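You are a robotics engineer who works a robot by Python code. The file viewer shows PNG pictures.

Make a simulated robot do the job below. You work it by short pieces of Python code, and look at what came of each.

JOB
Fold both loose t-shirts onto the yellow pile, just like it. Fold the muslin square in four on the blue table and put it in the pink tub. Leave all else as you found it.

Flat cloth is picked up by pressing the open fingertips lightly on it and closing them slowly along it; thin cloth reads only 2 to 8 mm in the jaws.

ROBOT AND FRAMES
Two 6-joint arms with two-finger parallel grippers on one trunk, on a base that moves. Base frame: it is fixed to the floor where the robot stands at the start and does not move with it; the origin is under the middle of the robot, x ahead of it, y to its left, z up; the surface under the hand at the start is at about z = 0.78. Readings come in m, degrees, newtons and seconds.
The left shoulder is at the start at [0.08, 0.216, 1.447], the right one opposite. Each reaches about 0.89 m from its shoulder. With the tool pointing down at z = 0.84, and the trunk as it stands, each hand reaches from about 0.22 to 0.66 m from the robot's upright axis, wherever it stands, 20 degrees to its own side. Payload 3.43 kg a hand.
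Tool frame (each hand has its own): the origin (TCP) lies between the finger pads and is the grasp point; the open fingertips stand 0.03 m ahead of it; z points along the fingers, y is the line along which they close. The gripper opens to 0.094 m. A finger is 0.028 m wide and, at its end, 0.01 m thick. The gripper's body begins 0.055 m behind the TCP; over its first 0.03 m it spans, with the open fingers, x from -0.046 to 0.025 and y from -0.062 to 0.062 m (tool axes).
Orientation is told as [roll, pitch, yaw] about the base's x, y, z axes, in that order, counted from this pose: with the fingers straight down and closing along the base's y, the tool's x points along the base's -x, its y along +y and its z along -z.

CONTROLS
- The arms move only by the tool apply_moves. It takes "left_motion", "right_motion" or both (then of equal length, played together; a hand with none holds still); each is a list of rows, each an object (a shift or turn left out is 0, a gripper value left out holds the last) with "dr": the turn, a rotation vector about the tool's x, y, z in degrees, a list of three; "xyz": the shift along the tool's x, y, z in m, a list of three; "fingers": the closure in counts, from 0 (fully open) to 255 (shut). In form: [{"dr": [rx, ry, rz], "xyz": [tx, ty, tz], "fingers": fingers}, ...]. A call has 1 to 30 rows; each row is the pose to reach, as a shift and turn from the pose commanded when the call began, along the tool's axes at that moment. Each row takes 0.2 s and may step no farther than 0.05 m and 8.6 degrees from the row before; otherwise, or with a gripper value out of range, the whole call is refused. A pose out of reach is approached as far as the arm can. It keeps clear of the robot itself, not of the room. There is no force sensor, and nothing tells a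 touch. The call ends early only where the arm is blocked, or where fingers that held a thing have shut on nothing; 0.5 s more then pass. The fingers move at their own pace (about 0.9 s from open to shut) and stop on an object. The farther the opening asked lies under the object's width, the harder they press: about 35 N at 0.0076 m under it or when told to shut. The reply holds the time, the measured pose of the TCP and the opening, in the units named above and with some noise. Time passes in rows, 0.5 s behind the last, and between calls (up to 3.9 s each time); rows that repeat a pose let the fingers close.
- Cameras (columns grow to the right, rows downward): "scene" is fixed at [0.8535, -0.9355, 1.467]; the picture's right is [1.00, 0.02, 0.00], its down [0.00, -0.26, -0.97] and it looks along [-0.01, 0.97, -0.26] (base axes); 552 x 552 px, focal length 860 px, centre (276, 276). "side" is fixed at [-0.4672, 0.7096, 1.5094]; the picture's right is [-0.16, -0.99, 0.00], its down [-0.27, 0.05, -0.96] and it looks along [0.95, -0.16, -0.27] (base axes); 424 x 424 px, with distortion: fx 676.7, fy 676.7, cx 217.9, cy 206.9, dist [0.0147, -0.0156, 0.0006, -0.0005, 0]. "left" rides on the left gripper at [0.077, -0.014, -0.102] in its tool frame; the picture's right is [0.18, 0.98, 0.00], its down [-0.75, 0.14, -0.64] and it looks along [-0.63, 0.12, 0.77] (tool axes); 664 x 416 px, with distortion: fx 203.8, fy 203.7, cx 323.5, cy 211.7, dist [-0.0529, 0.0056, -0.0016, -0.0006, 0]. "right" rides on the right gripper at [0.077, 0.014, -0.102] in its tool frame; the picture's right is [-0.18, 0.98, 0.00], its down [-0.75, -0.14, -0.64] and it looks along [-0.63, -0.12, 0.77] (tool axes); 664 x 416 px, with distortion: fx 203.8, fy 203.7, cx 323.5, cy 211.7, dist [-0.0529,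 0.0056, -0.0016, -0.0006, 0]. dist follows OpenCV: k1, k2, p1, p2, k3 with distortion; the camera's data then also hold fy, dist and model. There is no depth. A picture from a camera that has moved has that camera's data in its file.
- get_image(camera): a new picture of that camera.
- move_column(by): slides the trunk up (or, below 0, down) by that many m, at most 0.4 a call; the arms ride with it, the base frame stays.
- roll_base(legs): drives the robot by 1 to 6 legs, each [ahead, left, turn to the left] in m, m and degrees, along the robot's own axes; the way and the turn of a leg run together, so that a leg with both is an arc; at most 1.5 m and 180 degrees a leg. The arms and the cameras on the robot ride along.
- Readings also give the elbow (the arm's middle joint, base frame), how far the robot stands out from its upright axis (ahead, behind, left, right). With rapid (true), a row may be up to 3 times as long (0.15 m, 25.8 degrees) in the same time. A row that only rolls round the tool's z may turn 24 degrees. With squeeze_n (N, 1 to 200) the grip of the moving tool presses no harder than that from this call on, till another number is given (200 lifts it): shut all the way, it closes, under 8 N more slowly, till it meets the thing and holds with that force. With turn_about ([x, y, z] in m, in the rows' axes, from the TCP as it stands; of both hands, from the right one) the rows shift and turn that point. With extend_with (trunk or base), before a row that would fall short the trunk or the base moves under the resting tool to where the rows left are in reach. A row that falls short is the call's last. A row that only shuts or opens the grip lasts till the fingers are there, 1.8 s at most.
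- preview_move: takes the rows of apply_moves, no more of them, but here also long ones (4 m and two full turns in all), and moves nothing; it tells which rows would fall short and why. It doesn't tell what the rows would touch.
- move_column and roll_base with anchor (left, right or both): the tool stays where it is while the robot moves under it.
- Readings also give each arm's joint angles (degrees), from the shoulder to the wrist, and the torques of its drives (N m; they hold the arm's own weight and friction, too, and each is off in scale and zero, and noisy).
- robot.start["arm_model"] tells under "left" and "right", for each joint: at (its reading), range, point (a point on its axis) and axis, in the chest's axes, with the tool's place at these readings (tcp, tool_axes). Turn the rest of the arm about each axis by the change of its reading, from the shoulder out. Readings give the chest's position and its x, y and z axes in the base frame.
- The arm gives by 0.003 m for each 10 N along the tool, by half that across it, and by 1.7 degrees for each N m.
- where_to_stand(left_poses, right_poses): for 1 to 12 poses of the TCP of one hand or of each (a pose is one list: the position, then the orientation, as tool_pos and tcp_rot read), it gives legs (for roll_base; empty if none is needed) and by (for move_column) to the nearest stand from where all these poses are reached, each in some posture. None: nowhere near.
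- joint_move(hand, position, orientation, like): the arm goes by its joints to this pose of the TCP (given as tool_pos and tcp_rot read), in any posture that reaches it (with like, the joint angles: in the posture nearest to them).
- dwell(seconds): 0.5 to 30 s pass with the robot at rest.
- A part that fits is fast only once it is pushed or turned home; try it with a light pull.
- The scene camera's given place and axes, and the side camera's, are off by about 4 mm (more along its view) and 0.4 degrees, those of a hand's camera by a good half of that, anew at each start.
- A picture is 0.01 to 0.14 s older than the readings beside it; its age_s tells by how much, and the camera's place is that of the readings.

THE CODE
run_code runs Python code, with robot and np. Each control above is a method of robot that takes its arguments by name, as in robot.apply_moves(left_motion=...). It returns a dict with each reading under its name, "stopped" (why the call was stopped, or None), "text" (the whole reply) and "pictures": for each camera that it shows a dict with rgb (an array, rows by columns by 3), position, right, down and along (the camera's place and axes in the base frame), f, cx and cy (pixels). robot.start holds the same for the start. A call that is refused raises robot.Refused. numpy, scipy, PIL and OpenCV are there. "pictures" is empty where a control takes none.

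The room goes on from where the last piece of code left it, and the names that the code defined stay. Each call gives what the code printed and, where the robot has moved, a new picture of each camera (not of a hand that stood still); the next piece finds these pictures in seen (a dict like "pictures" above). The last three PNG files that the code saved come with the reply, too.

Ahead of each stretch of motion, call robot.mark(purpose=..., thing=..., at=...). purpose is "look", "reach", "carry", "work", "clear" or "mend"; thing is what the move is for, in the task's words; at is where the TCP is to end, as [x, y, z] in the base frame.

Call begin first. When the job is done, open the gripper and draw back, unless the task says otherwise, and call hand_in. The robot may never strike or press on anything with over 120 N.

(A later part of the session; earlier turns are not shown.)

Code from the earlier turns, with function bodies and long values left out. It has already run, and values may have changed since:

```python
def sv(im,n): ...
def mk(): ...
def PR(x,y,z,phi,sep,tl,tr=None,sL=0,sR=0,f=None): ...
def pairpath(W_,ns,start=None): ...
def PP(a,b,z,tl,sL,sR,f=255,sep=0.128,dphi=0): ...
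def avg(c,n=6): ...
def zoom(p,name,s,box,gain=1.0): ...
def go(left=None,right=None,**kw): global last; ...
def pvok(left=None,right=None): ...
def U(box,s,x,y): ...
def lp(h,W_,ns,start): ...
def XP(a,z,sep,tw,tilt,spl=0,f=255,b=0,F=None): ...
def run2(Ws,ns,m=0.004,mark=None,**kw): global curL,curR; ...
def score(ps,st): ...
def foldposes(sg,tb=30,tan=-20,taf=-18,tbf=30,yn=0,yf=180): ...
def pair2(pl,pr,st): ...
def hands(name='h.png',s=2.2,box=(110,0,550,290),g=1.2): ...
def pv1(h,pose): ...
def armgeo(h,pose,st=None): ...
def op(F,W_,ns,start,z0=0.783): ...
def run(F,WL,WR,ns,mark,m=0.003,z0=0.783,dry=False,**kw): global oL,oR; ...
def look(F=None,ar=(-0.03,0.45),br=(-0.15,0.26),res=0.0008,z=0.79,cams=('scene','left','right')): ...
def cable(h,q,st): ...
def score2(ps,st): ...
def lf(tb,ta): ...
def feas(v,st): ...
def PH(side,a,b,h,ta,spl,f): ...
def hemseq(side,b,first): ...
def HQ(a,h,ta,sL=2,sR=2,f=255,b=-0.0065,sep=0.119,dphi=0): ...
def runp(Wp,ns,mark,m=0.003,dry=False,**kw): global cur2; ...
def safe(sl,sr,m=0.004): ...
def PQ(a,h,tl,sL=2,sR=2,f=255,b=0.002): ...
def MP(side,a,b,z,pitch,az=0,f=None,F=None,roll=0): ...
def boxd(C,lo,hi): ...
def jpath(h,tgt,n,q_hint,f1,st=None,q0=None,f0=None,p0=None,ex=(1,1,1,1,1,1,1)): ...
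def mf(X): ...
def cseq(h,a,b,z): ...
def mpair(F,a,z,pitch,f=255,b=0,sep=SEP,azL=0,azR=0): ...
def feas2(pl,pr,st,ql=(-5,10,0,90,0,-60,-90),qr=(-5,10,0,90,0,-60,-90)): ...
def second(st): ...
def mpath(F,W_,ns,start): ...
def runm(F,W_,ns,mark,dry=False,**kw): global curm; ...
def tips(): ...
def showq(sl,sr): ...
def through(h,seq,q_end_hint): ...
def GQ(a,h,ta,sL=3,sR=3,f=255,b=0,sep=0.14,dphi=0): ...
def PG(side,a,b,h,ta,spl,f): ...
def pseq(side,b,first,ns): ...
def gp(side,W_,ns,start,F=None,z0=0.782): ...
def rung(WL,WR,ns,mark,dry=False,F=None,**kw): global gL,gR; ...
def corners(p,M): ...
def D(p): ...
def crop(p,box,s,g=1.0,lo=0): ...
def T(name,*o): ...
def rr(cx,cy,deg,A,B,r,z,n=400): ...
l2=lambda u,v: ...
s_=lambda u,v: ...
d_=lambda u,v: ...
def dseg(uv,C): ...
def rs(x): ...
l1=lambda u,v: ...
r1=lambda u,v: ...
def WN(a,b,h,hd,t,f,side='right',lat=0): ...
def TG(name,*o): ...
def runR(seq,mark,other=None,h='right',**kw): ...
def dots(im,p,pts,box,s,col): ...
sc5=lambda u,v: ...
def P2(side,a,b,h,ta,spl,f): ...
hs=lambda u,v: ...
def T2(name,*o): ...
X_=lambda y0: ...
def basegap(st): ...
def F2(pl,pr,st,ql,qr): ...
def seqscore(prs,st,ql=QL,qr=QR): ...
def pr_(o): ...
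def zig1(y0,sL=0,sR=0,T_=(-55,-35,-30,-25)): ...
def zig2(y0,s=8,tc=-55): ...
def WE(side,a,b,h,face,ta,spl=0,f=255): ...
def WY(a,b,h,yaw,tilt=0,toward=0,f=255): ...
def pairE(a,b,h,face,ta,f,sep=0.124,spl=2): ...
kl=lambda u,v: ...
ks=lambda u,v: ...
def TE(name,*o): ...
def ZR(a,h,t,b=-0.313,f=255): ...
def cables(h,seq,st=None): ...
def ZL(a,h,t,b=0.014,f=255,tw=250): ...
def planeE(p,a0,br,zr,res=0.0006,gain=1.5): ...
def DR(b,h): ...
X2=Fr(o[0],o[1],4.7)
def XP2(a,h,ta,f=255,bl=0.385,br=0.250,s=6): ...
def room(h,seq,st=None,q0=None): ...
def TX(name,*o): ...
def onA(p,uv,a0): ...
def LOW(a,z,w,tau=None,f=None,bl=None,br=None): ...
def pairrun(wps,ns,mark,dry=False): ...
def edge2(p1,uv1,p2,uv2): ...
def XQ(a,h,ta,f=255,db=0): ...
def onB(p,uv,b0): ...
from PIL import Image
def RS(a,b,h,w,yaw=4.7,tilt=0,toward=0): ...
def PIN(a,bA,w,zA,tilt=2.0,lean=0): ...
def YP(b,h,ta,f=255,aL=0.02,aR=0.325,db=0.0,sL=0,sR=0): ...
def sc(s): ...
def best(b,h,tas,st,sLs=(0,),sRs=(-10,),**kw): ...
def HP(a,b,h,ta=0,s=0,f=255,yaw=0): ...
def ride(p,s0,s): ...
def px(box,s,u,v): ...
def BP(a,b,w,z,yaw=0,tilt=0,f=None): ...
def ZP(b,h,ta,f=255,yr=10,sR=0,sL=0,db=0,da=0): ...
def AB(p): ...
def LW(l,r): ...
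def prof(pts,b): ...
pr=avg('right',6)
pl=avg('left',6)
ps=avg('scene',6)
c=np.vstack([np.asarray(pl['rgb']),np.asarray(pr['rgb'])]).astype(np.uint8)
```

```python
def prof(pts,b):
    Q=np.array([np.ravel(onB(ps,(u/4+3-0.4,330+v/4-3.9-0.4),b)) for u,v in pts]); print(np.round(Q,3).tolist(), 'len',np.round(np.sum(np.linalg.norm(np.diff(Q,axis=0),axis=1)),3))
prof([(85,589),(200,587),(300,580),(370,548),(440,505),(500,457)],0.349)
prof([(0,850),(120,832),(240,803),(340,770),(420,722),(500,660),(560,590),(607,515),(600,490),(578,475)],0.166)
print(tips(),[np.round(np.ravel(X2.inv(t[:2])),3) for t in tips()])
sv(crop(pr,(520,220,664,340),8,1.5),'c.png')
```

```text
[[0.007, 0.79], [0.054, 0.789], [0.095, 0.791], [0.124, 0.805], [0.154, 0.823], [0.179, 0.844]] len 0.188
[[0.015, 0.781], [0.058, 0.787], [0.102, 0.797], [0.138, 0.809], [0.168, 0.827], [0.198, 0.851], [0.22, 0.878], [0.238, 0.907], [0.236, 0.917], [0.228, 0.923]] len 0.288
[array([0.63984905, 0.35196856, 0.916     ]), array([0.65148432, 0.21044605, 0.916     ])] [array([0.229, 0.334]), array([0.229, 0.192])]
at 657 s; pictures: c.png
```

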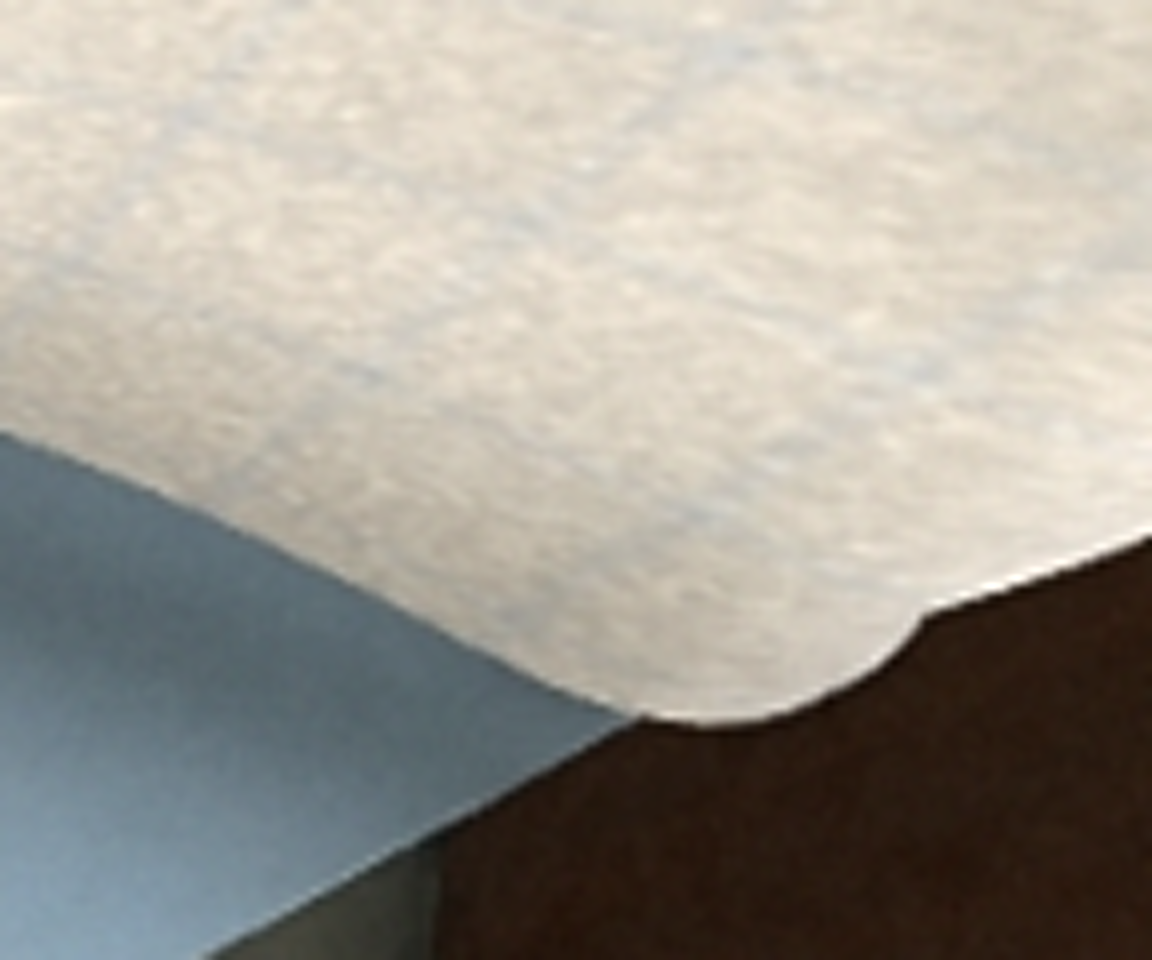

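```python
pairrun([XQ(0.251,0.130,-47),XQ(0.240,0.112,-47),XQ(0.19,0.108,-49),XQ(0.135,0.100,-53)],[3,2,3,4],'work')
pr=avg('right',6); pl=avg('left',6); ps=avg('scene',6)
zoom(ps,'s.png',4,(0,330,276,552),1.3)
c=np.vstack([np.asarray(pl['rgb']),np.asarray(pr['rgb'])]).astype(np.uint8); Image.fromarray(c).resize((1328,1664),Image.LANCZOS).save('h.png')
```

```text
cable 0.118 0.096
left n 12 step 0.019 1.0 elbow z 0.95 qmin [ -12.   24.    0.   46.   11.  -58. -103.] qmax [ -10.   51.    0.   85.   13.  -50. -102.] ok []
right n 12 step 0.019 1.0 elbow z 0.94 qmin [-24.  20.   0.  67. -33. -69. -56.] qmax [-15.  40.   0.  91. -23. -65. -48.] ok []
clearance 0.057 at 0 end 0.057
room 0.104
t 660.4 stopped None stand [-1.04e-01 -1.30e-02  2.45e+01  1.27e+00]
left [0.522, 0.3438, 0.8987] [52.9, -1.6, -87.8] w 0.0021 cmd [0.5222 0.3439 0.9   ] q [-9.8, 23.2, 0.0, 86.3, 12.8, -58.0, -103.1] tq [0.5, 17.28, -0.05, 6.41, 0.27, 0.74, 0.0]
right [0.5336, 0.2001, 0.8993] [-53.2, -1.9, 97.2] w 0.0025 cmd [0.5341 0.1992 0.9   ] q [-24.3, 19.7, 0.0, 91.7, -33.5, -69.4, -47.8] tq [-0.9, 9.53, -0.37, 4.45, -0.64, 0.97, -0.1]
at 660 s; pictures: scene, right, left, side, s.png, h.png
```

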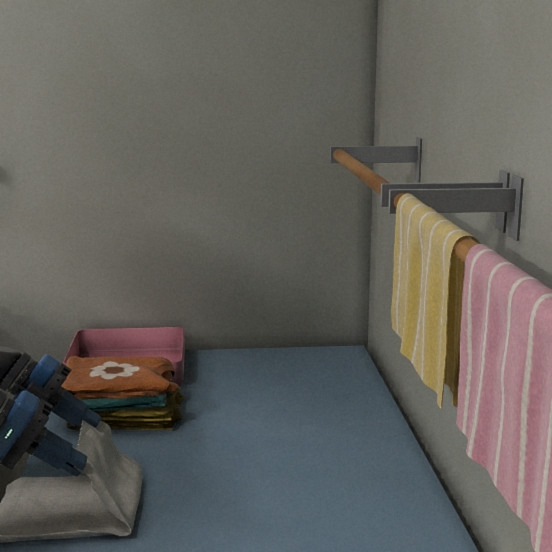

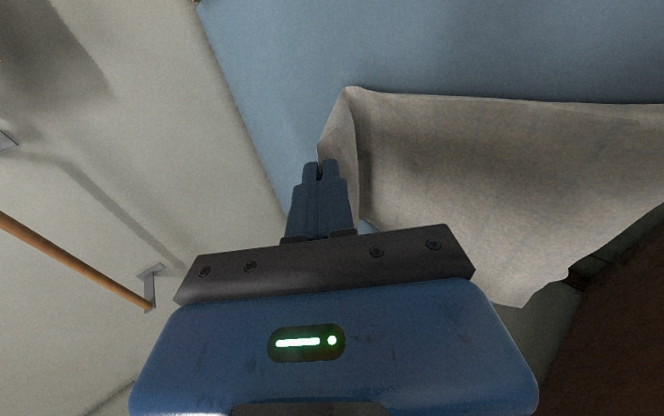

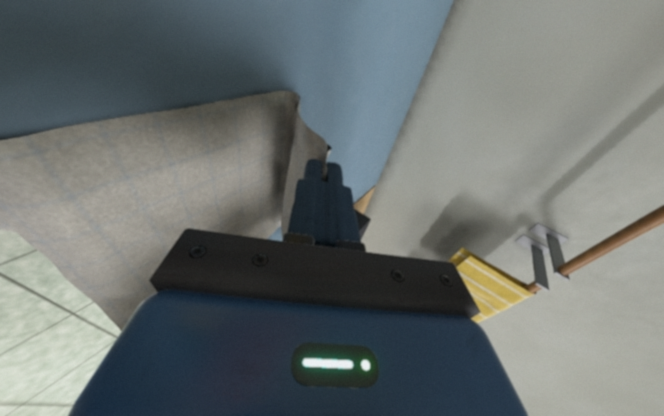

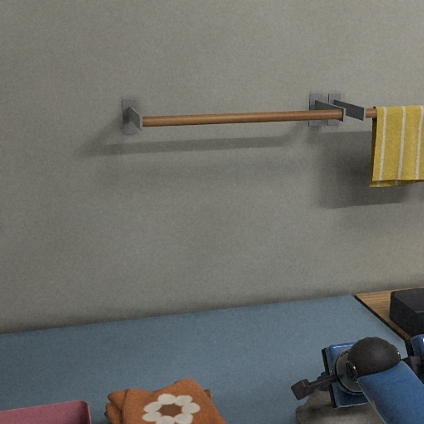

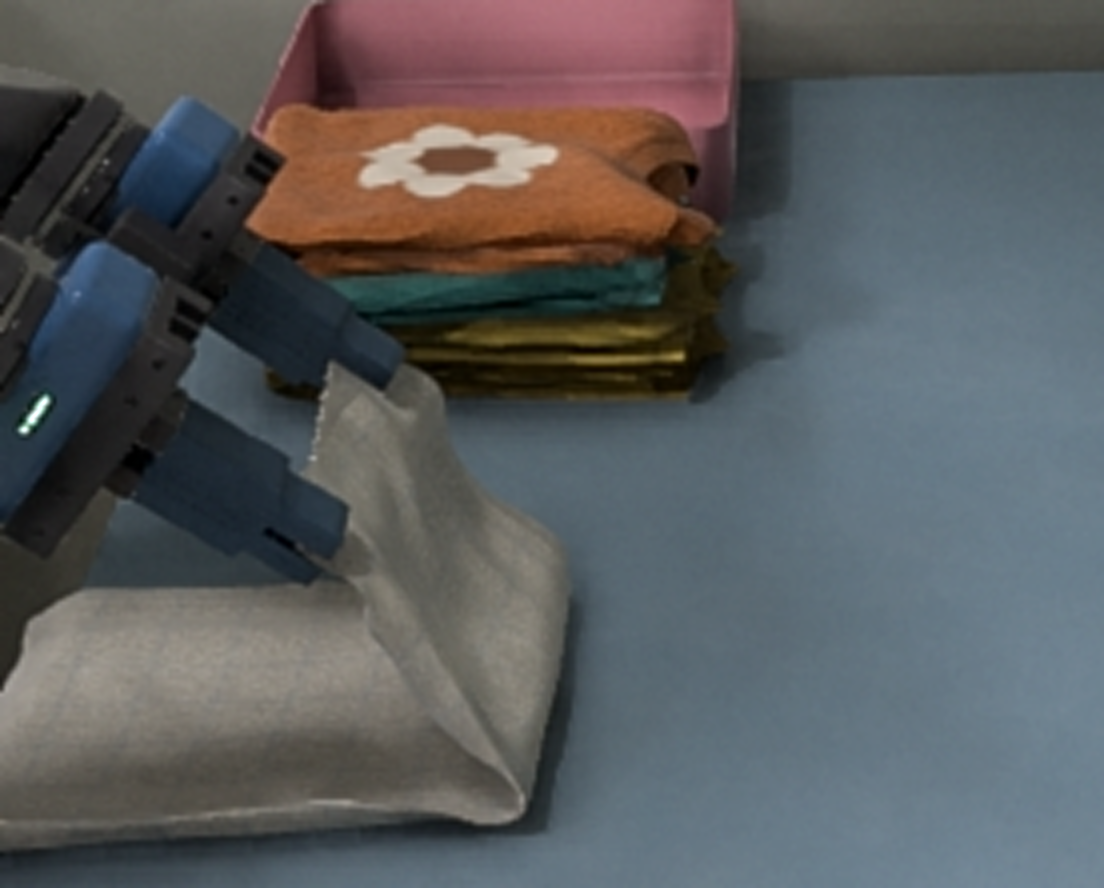

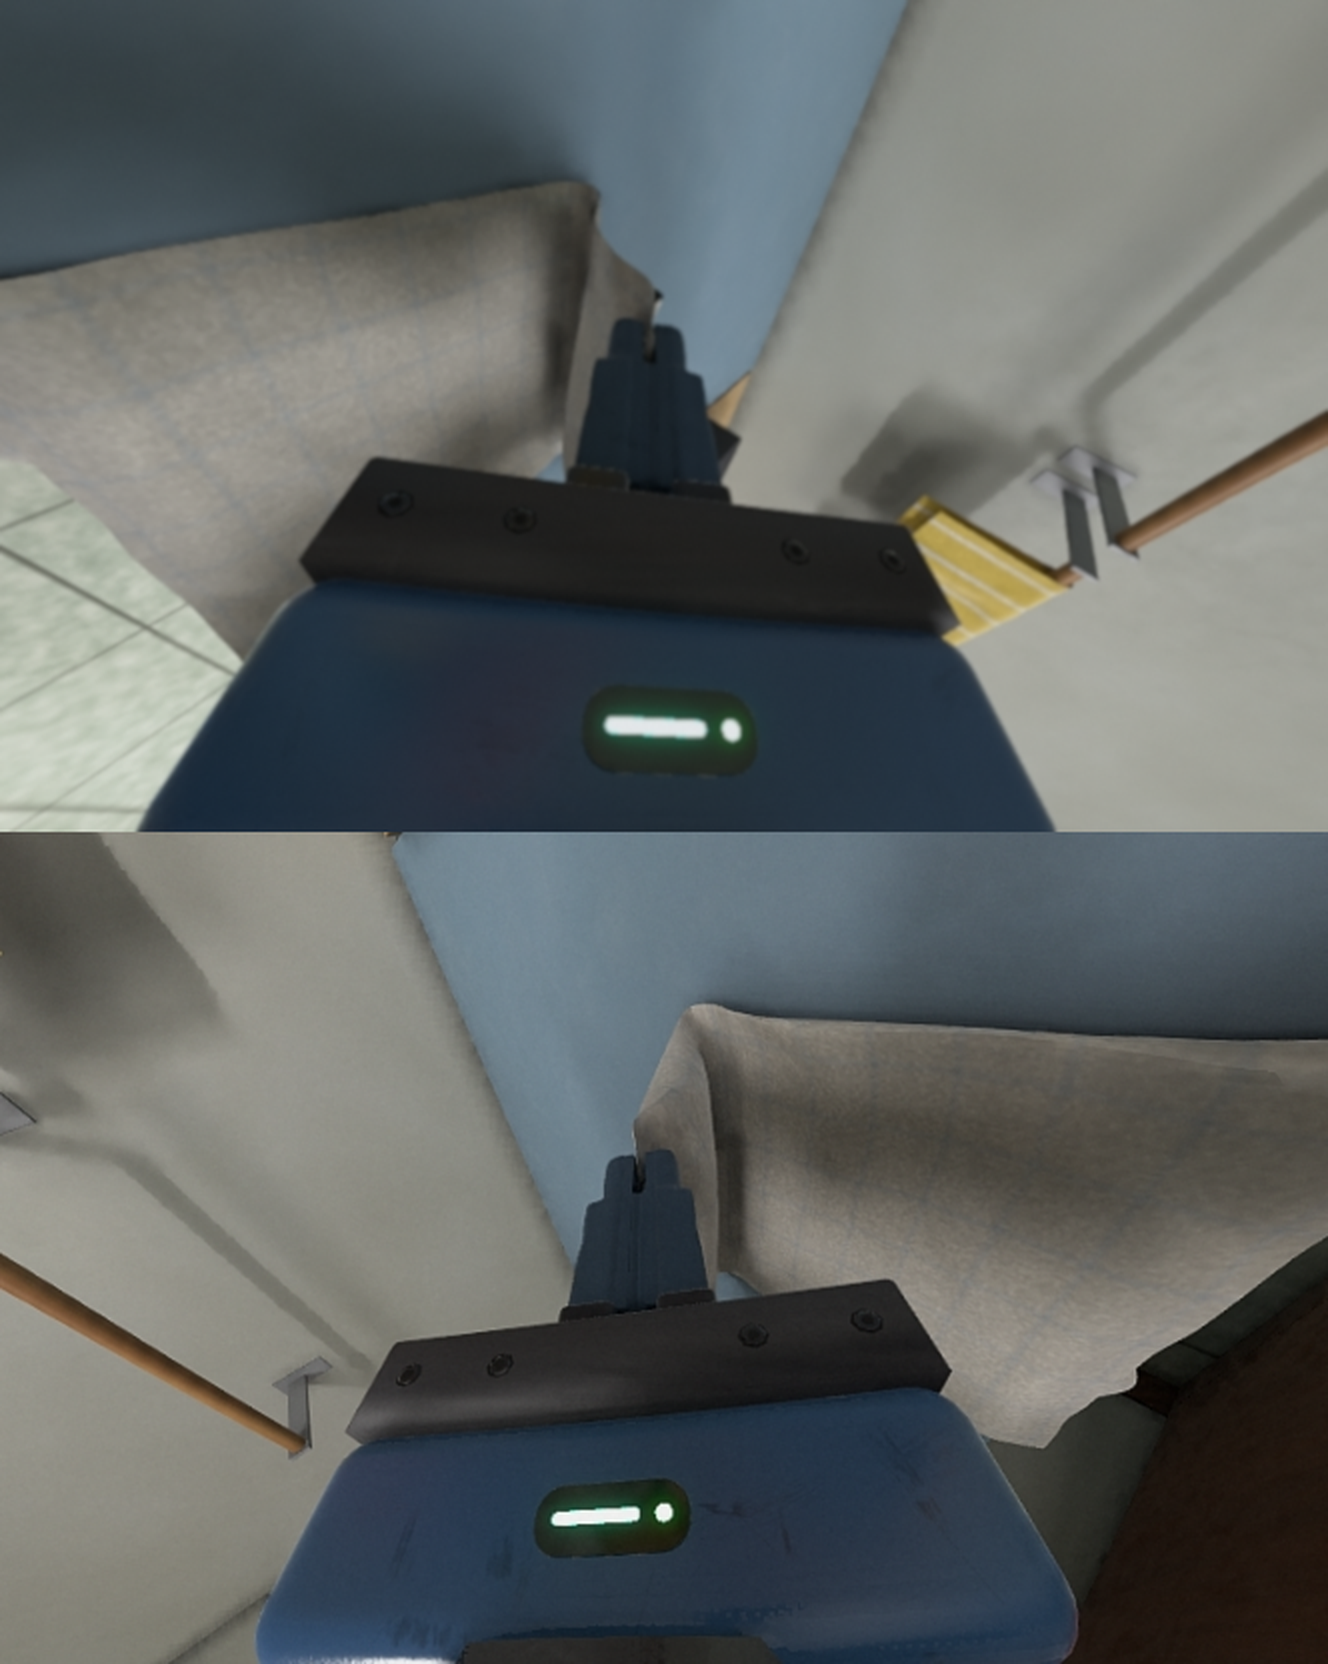

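```python
prof([(0,850),(200,828),(400,815),(490,826),(525,805),(480,720),(420,640),(350,545)],0.166)
prof([(28,622),(85,589),(300,585)],0.349)
prof([(568,590),(560,540),(480,490),(440,400),(405,365)],0.345)
for nm,P,uv,bs in [('free corner',pr,(522,307),(0.34,0.35,0.36)),('fold corner',pr,(348,87),(0.16,0.17)),('free fold',pl,(295,94),(0.345,0.355))]:
    print(nm,[np.round(np.ravel(onB(P,uv,b)),3).tolist() for b in bs])
TX('free corner',(pr,(522,307)),(ps,(28/4+2.6,330+622/4-4.3)))
o=look(X2,(-0.06,0.25),(0.10,0.40),0.0007,0.783,('scene','left','right'))
```

```text
[[0.015, 0.781], [0.087, 0.787], [0.159, 0.79], [0.191, 0.784], [0.204, 0.792], [0.189, 0.827], [0.169, 0.86], [0.147, 0.898]] len 0.313
[[-0.017, 0.776], [0.007, 0.79], [0.094, 0.789]] len 0.116
[[0.205, 0.785], [0.202, 0.808], [0.171, 0.831], [0.156, 0.872], [0.143, 0.888]] len 0.126
free corner [[-0.014, 0.778], [-0.016, 0.77], [-0.018, 0.763]]
fold corner [[0.201, 0.789], [0.236, 0.758]]
free fold [[0.251, 0.739], [0.22, 0.767]]
free corner [[-0.0121  0.3284]] 0.7864 [0.0004, 0.0004]
at 660 s; pictures: o.png
```

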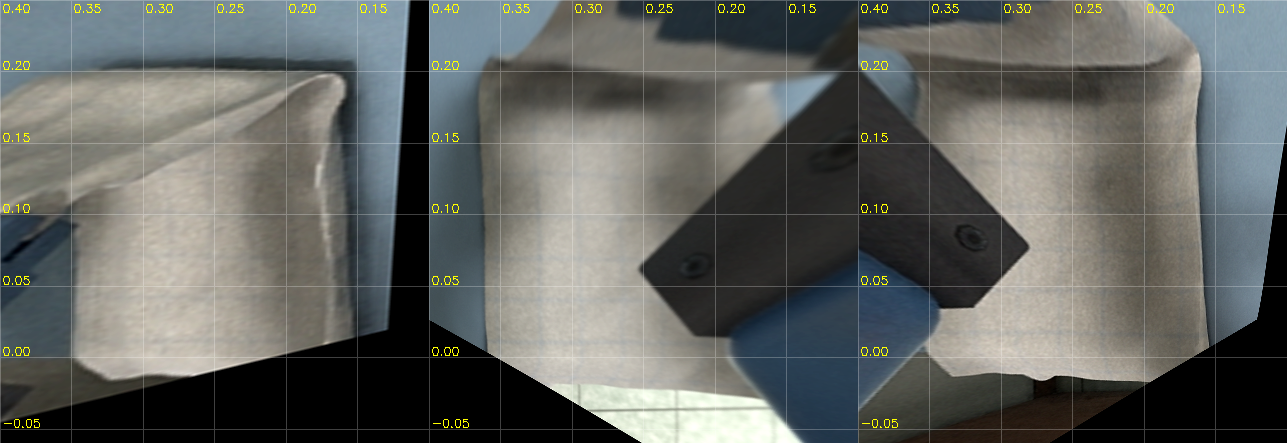

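```python
pairrun([XQ(0.160,0.135,-50),XQ(0.168,0.162,-48),XQ(0.135,0.156,-52)],[3,3,3],'work')
pr=avg('right',6); pl=avg('left',6); ps=avg('scene',6)
zoom(ps,'s.png',4,(0,330,276,552),1.3)
o=look(X2,(-0.06,0.25),(0.10,0.40),0.0007,0.783,('scene','left','right'))
```

```text
cable 0.12 0.096
left n 9 step 0.018 1.3 elbow z 0.96 qmin [ -11.   27.    0.   81.   10.  -69. -102.] qmax [ -10.   35.    0.   91.   12.  -60. -100.] ok []
right n 9 step 0.018 1.3 elbow z 0.95 qmin [-24.  23.   0.  90. -31. -79. -56.] qmax [-20.  30.   0.  97. -26. -71. -50.] ok []
clearance 0.057 at 0 end 0.057
room 0.119
t 662.7 stopped None stand [-1.04e-01 -1.30e-02  2.45e+01  1.27e+00]
left [0.5229, 0.3435, 0.955] [51.8, -1.8, -87.7] w 0.0021 cmd [0.5225 0.3439 0.9564] q [-9.9, 26.6, 0.0, 92.1, 11.4, -68.0, -100.5] tq [0.52, 17.92, -0.15, 6.31, 0.25, 0.68, 0.01]
right [0.5338, 0.2002, 0.9553] [-51.9, -1.9, 97.2] w 0.0025 cmd [0.5344 0.1992 0.9564] q [-24.1, 23.1, 0.0, 97.7, -31.0, -78.3, -53.5] tq [-0.33, 9.7, 0.44, 3.92, -0.53, 0.98, -0.04]
at 663 s; pictures: scene, right, left, side, s.png, o.png
```

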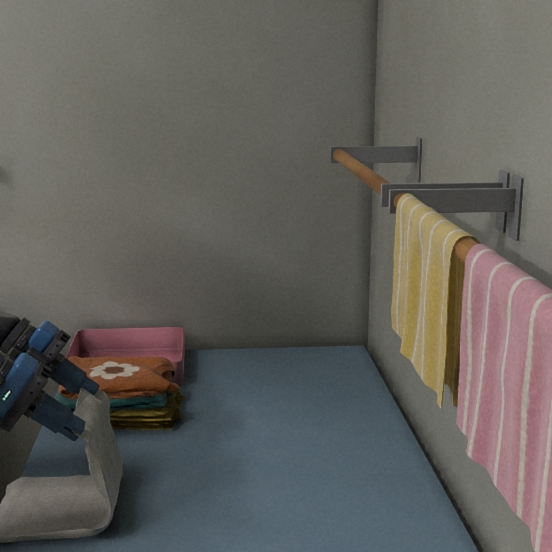

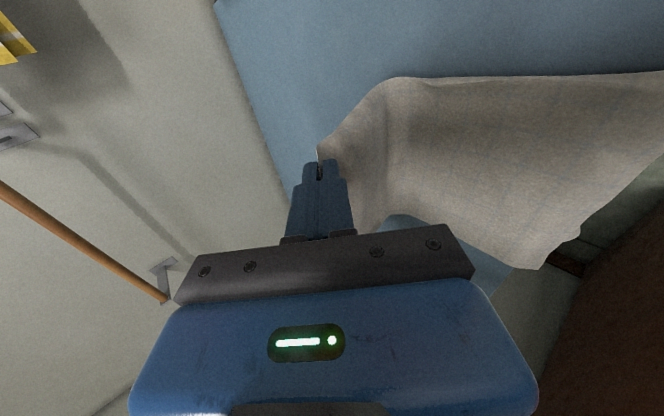

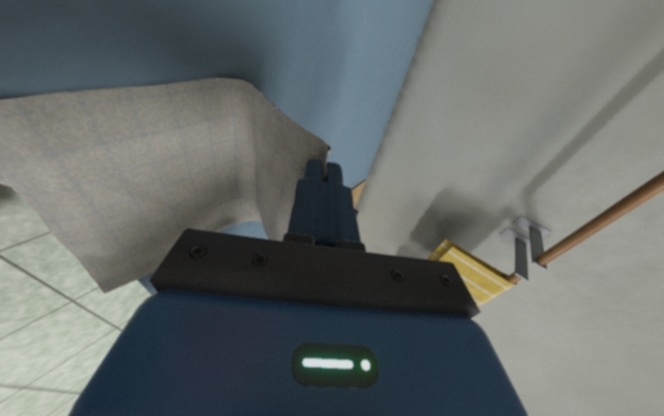

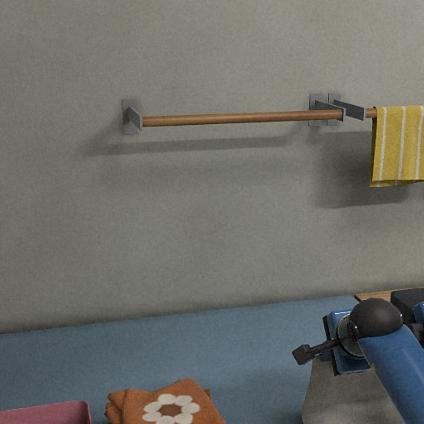

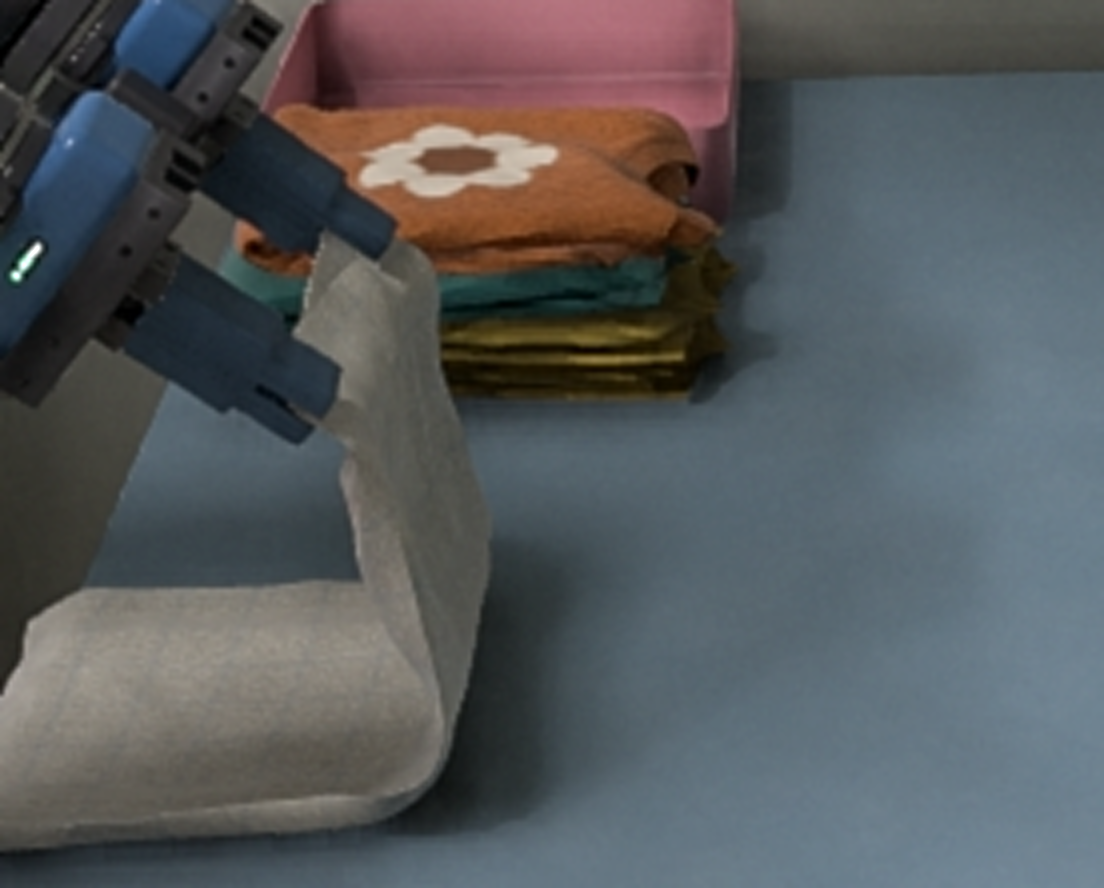

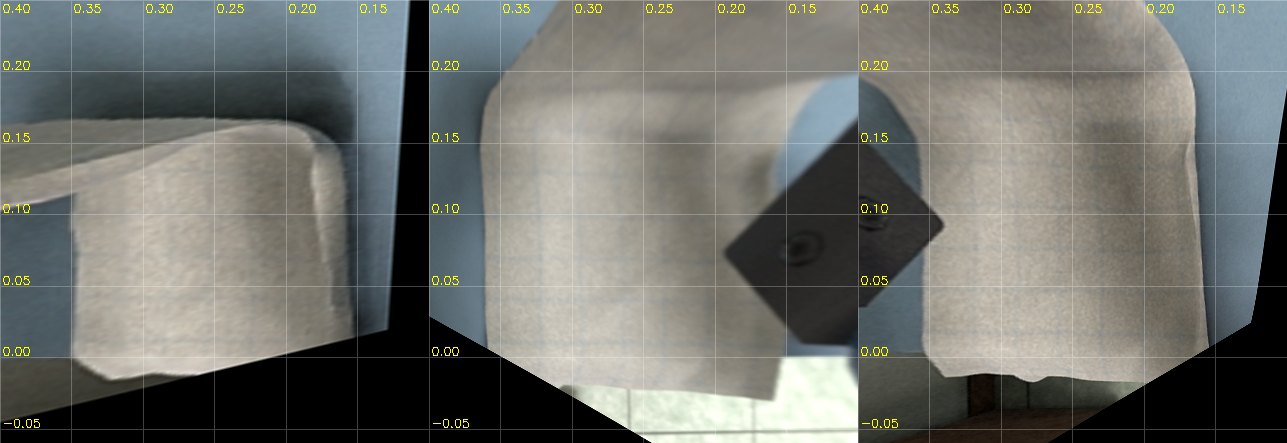

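```python
pairrun([XQ(0.105,0.134,-55),XQ(0.068,0.098,-60),XQ(0.032,0.058,-65)],[3,4,4],'work')
pr=avg('right',6); pl=avg('left',6); ps=avg('scene',6)
zoom(ps,'s.png',4,(0,400,276,552),1.3)
c=np.vstack([np.asarray(pl['rgb']),np.asarray(pr['rgb'])]).astype(np.uint8); Image.fromarray(c).resize((1328,1664),Image.LANCZOS).save('h.png')
o=look(X2,(-0.06,0.25),(0.10,0.40),0.0007,0.783,('scene','left','right'))
```

```text
cable 0.122 0.066
left n 11 step 0.014 1.3 elbow z 0.91 qmin [ -10.    2.    0.   93.   12.  -66. -114.] qmax [  -6.   25.    0.  100.   24.  -40. -101.] ok []
right n 11 step 0.014 1.3 elbow z 0.91 qmin [-37.   5.   0.  96. -54. -77. -52.] qmax [-25.  22.   0. 100. -32. -63. -27.] ok []
clearance 0.057 at 0 end 0.057
room 0.078
t 666.0 stopped None stand [-1.04e-01 -1.30e-02  2.45e+01  1.27e+00]
left [0.4154, 0.3349, 0.8518] [65.1, -1.3, -88.1] w 0.0021 cmd [0.4163 0.3352 0.8527] q [-6.3, 1.1, 0.0, 100.9, 23.8, -40.3, -114.4] tq [0.52, 10.39, -0.1, 6.87, 0.4, 0.74, -0.02]
right [0.4277, 0.1913, 0.8522] [-64.9, -1.3, 97.5] w 0.0025 cmd [0.4282 0.1905 0.8527] q [-37.6, 4.6, 0.0, 96.9, -54.5, -64.0, -26.8] tq [-0.72, 6.37, 0.36, 5.13, -1.02, 0.73, -0.07]
at 666 s; pictures: scene, right, left, side, s.png, h.png, o.png
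```

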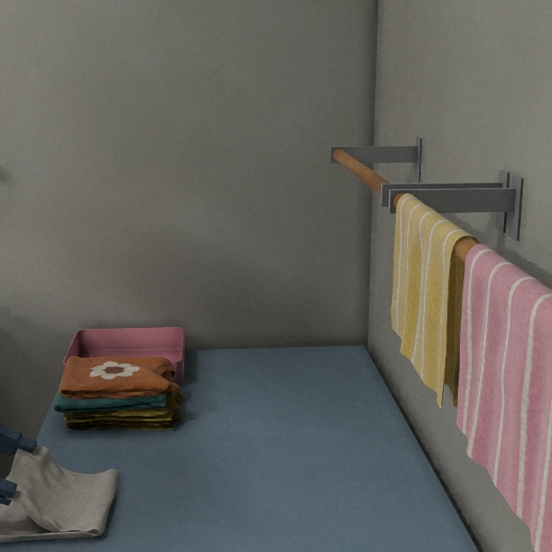

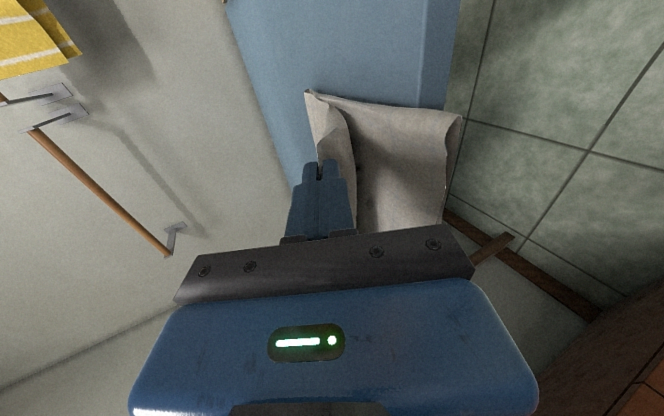

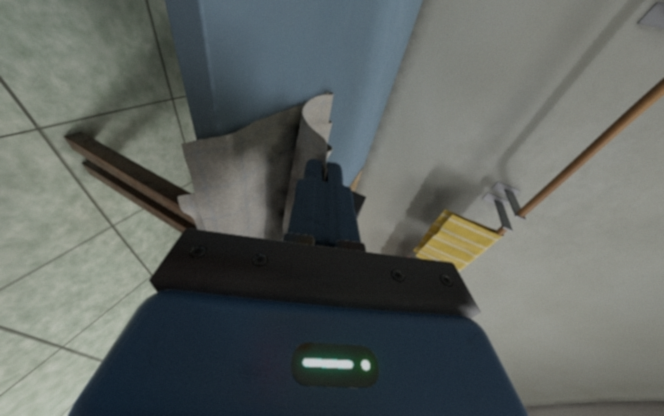

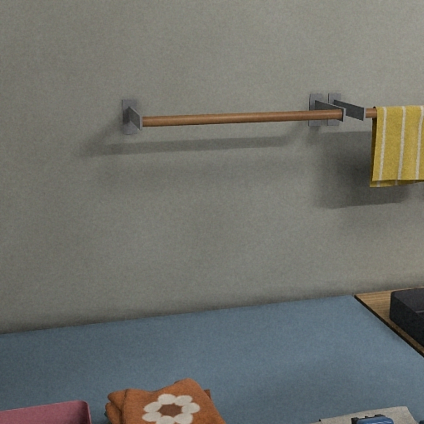

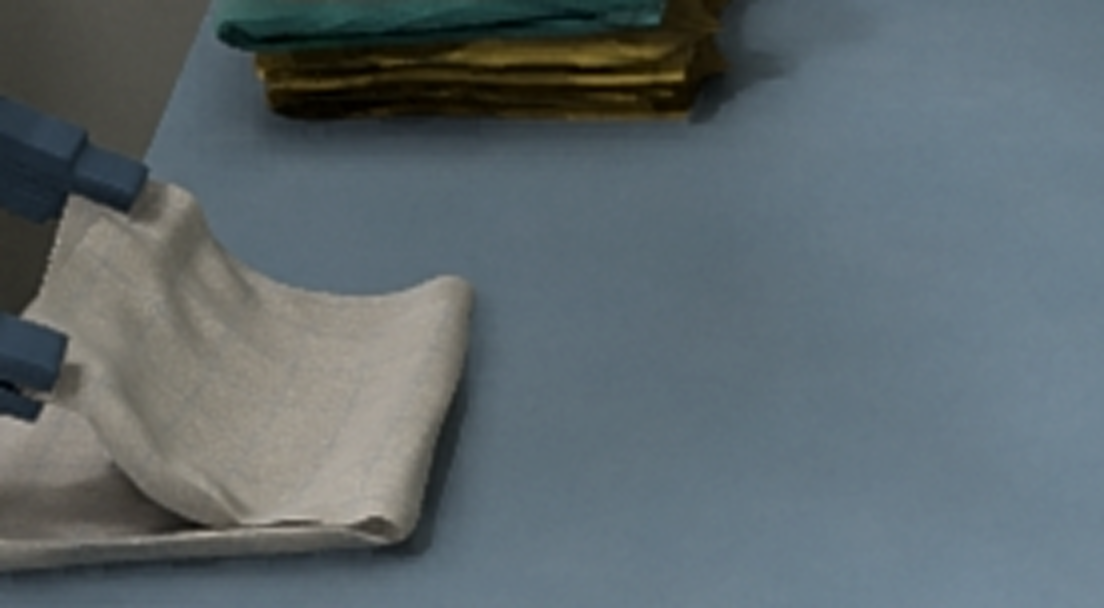

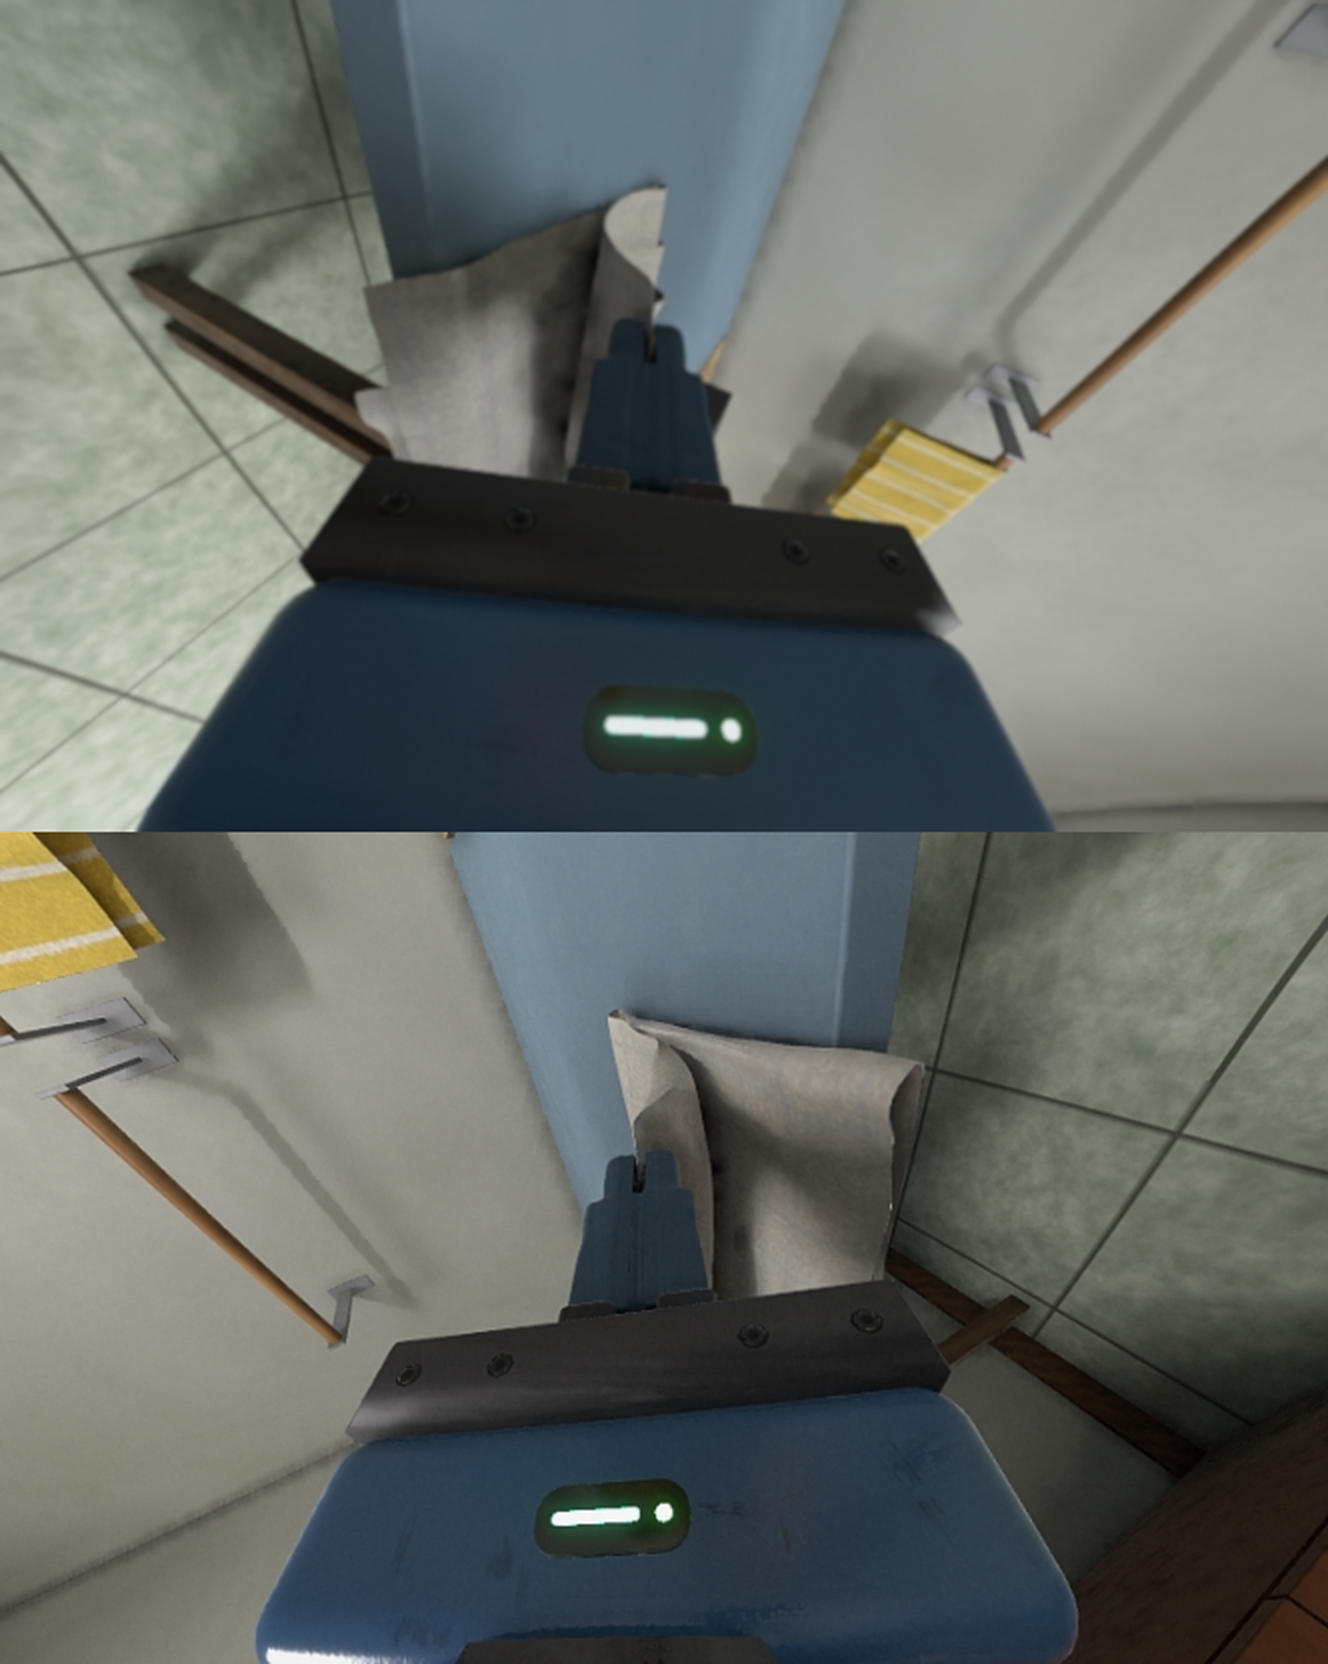

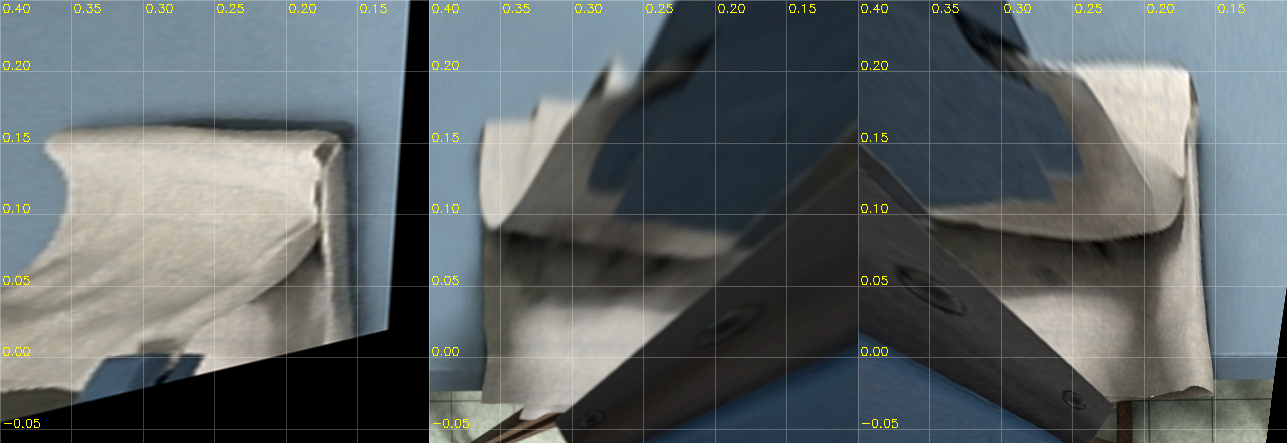

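```python
pairrun([XQ(0.006,0.036,-68,db=-0.002),XQ(-0.011,0.021,-70,db=-0.004)],[3,3],'work')
pr=avg('right',8); pl=avg('left',8); ps=avg('scene',6)
zoom(ps,'s.png',5,(0,430,200,552),1.3)
sv(np.vstack([np.asarray(crop(pl,(200,60,440,240),4.5,1.3)),np.asarray(crop(pr,(200,60,440,240),4.5,1.3))]),'c.png')
```

```text
cable 0.127 0.05
left n 6 step 0.013 1.0 elbow z 0.91 qmin [  -6.   -6.    0.   98.   26.  -38. -129.] qmax [  -5.    0.    0.  100.   37.  -29. -117.] ok []
right n 6 step 0.013 1.0 elbow z 0.91 qmin [-43.   1.   0.  92. -66. -63. -24.] qmax [-38.   4.   0.  96. -57. -63. -12.] ok []
clearance 0.057 at 0 end 0.057
room 0.080
t 667.6 stopped None stand [-1.04e-01 -1.30e-02  2.45e+01  1.27e+00]
left [0.3722, 0.328, 0.8124] [70.1, -1.0, -88.2] w 0.0021 cmd [0.3728 0.3276 0.8132] q [-4.7, -6.8, 0.0, 99.3, 37.9, -28.6, -129.7] tq [0.65, 7.78, -0.08, 6.93, 0.33, 0.65, 0.01]
right [0.3841, 0.1835, 0.8132] [-70.1, -1.1, 97.5] w 0.0025 cmd [0.3847 0.1829 0.8132] q [-44.2, 0.1, 0.0, 92.2, -66.5, -63.5, -12.0] tq [-0.99, 4.58, 0.29, 4.66, -1.11, 0.43, -0.02]
at 668 s; pictures: scene, right, left, side, s.png, c.png
```

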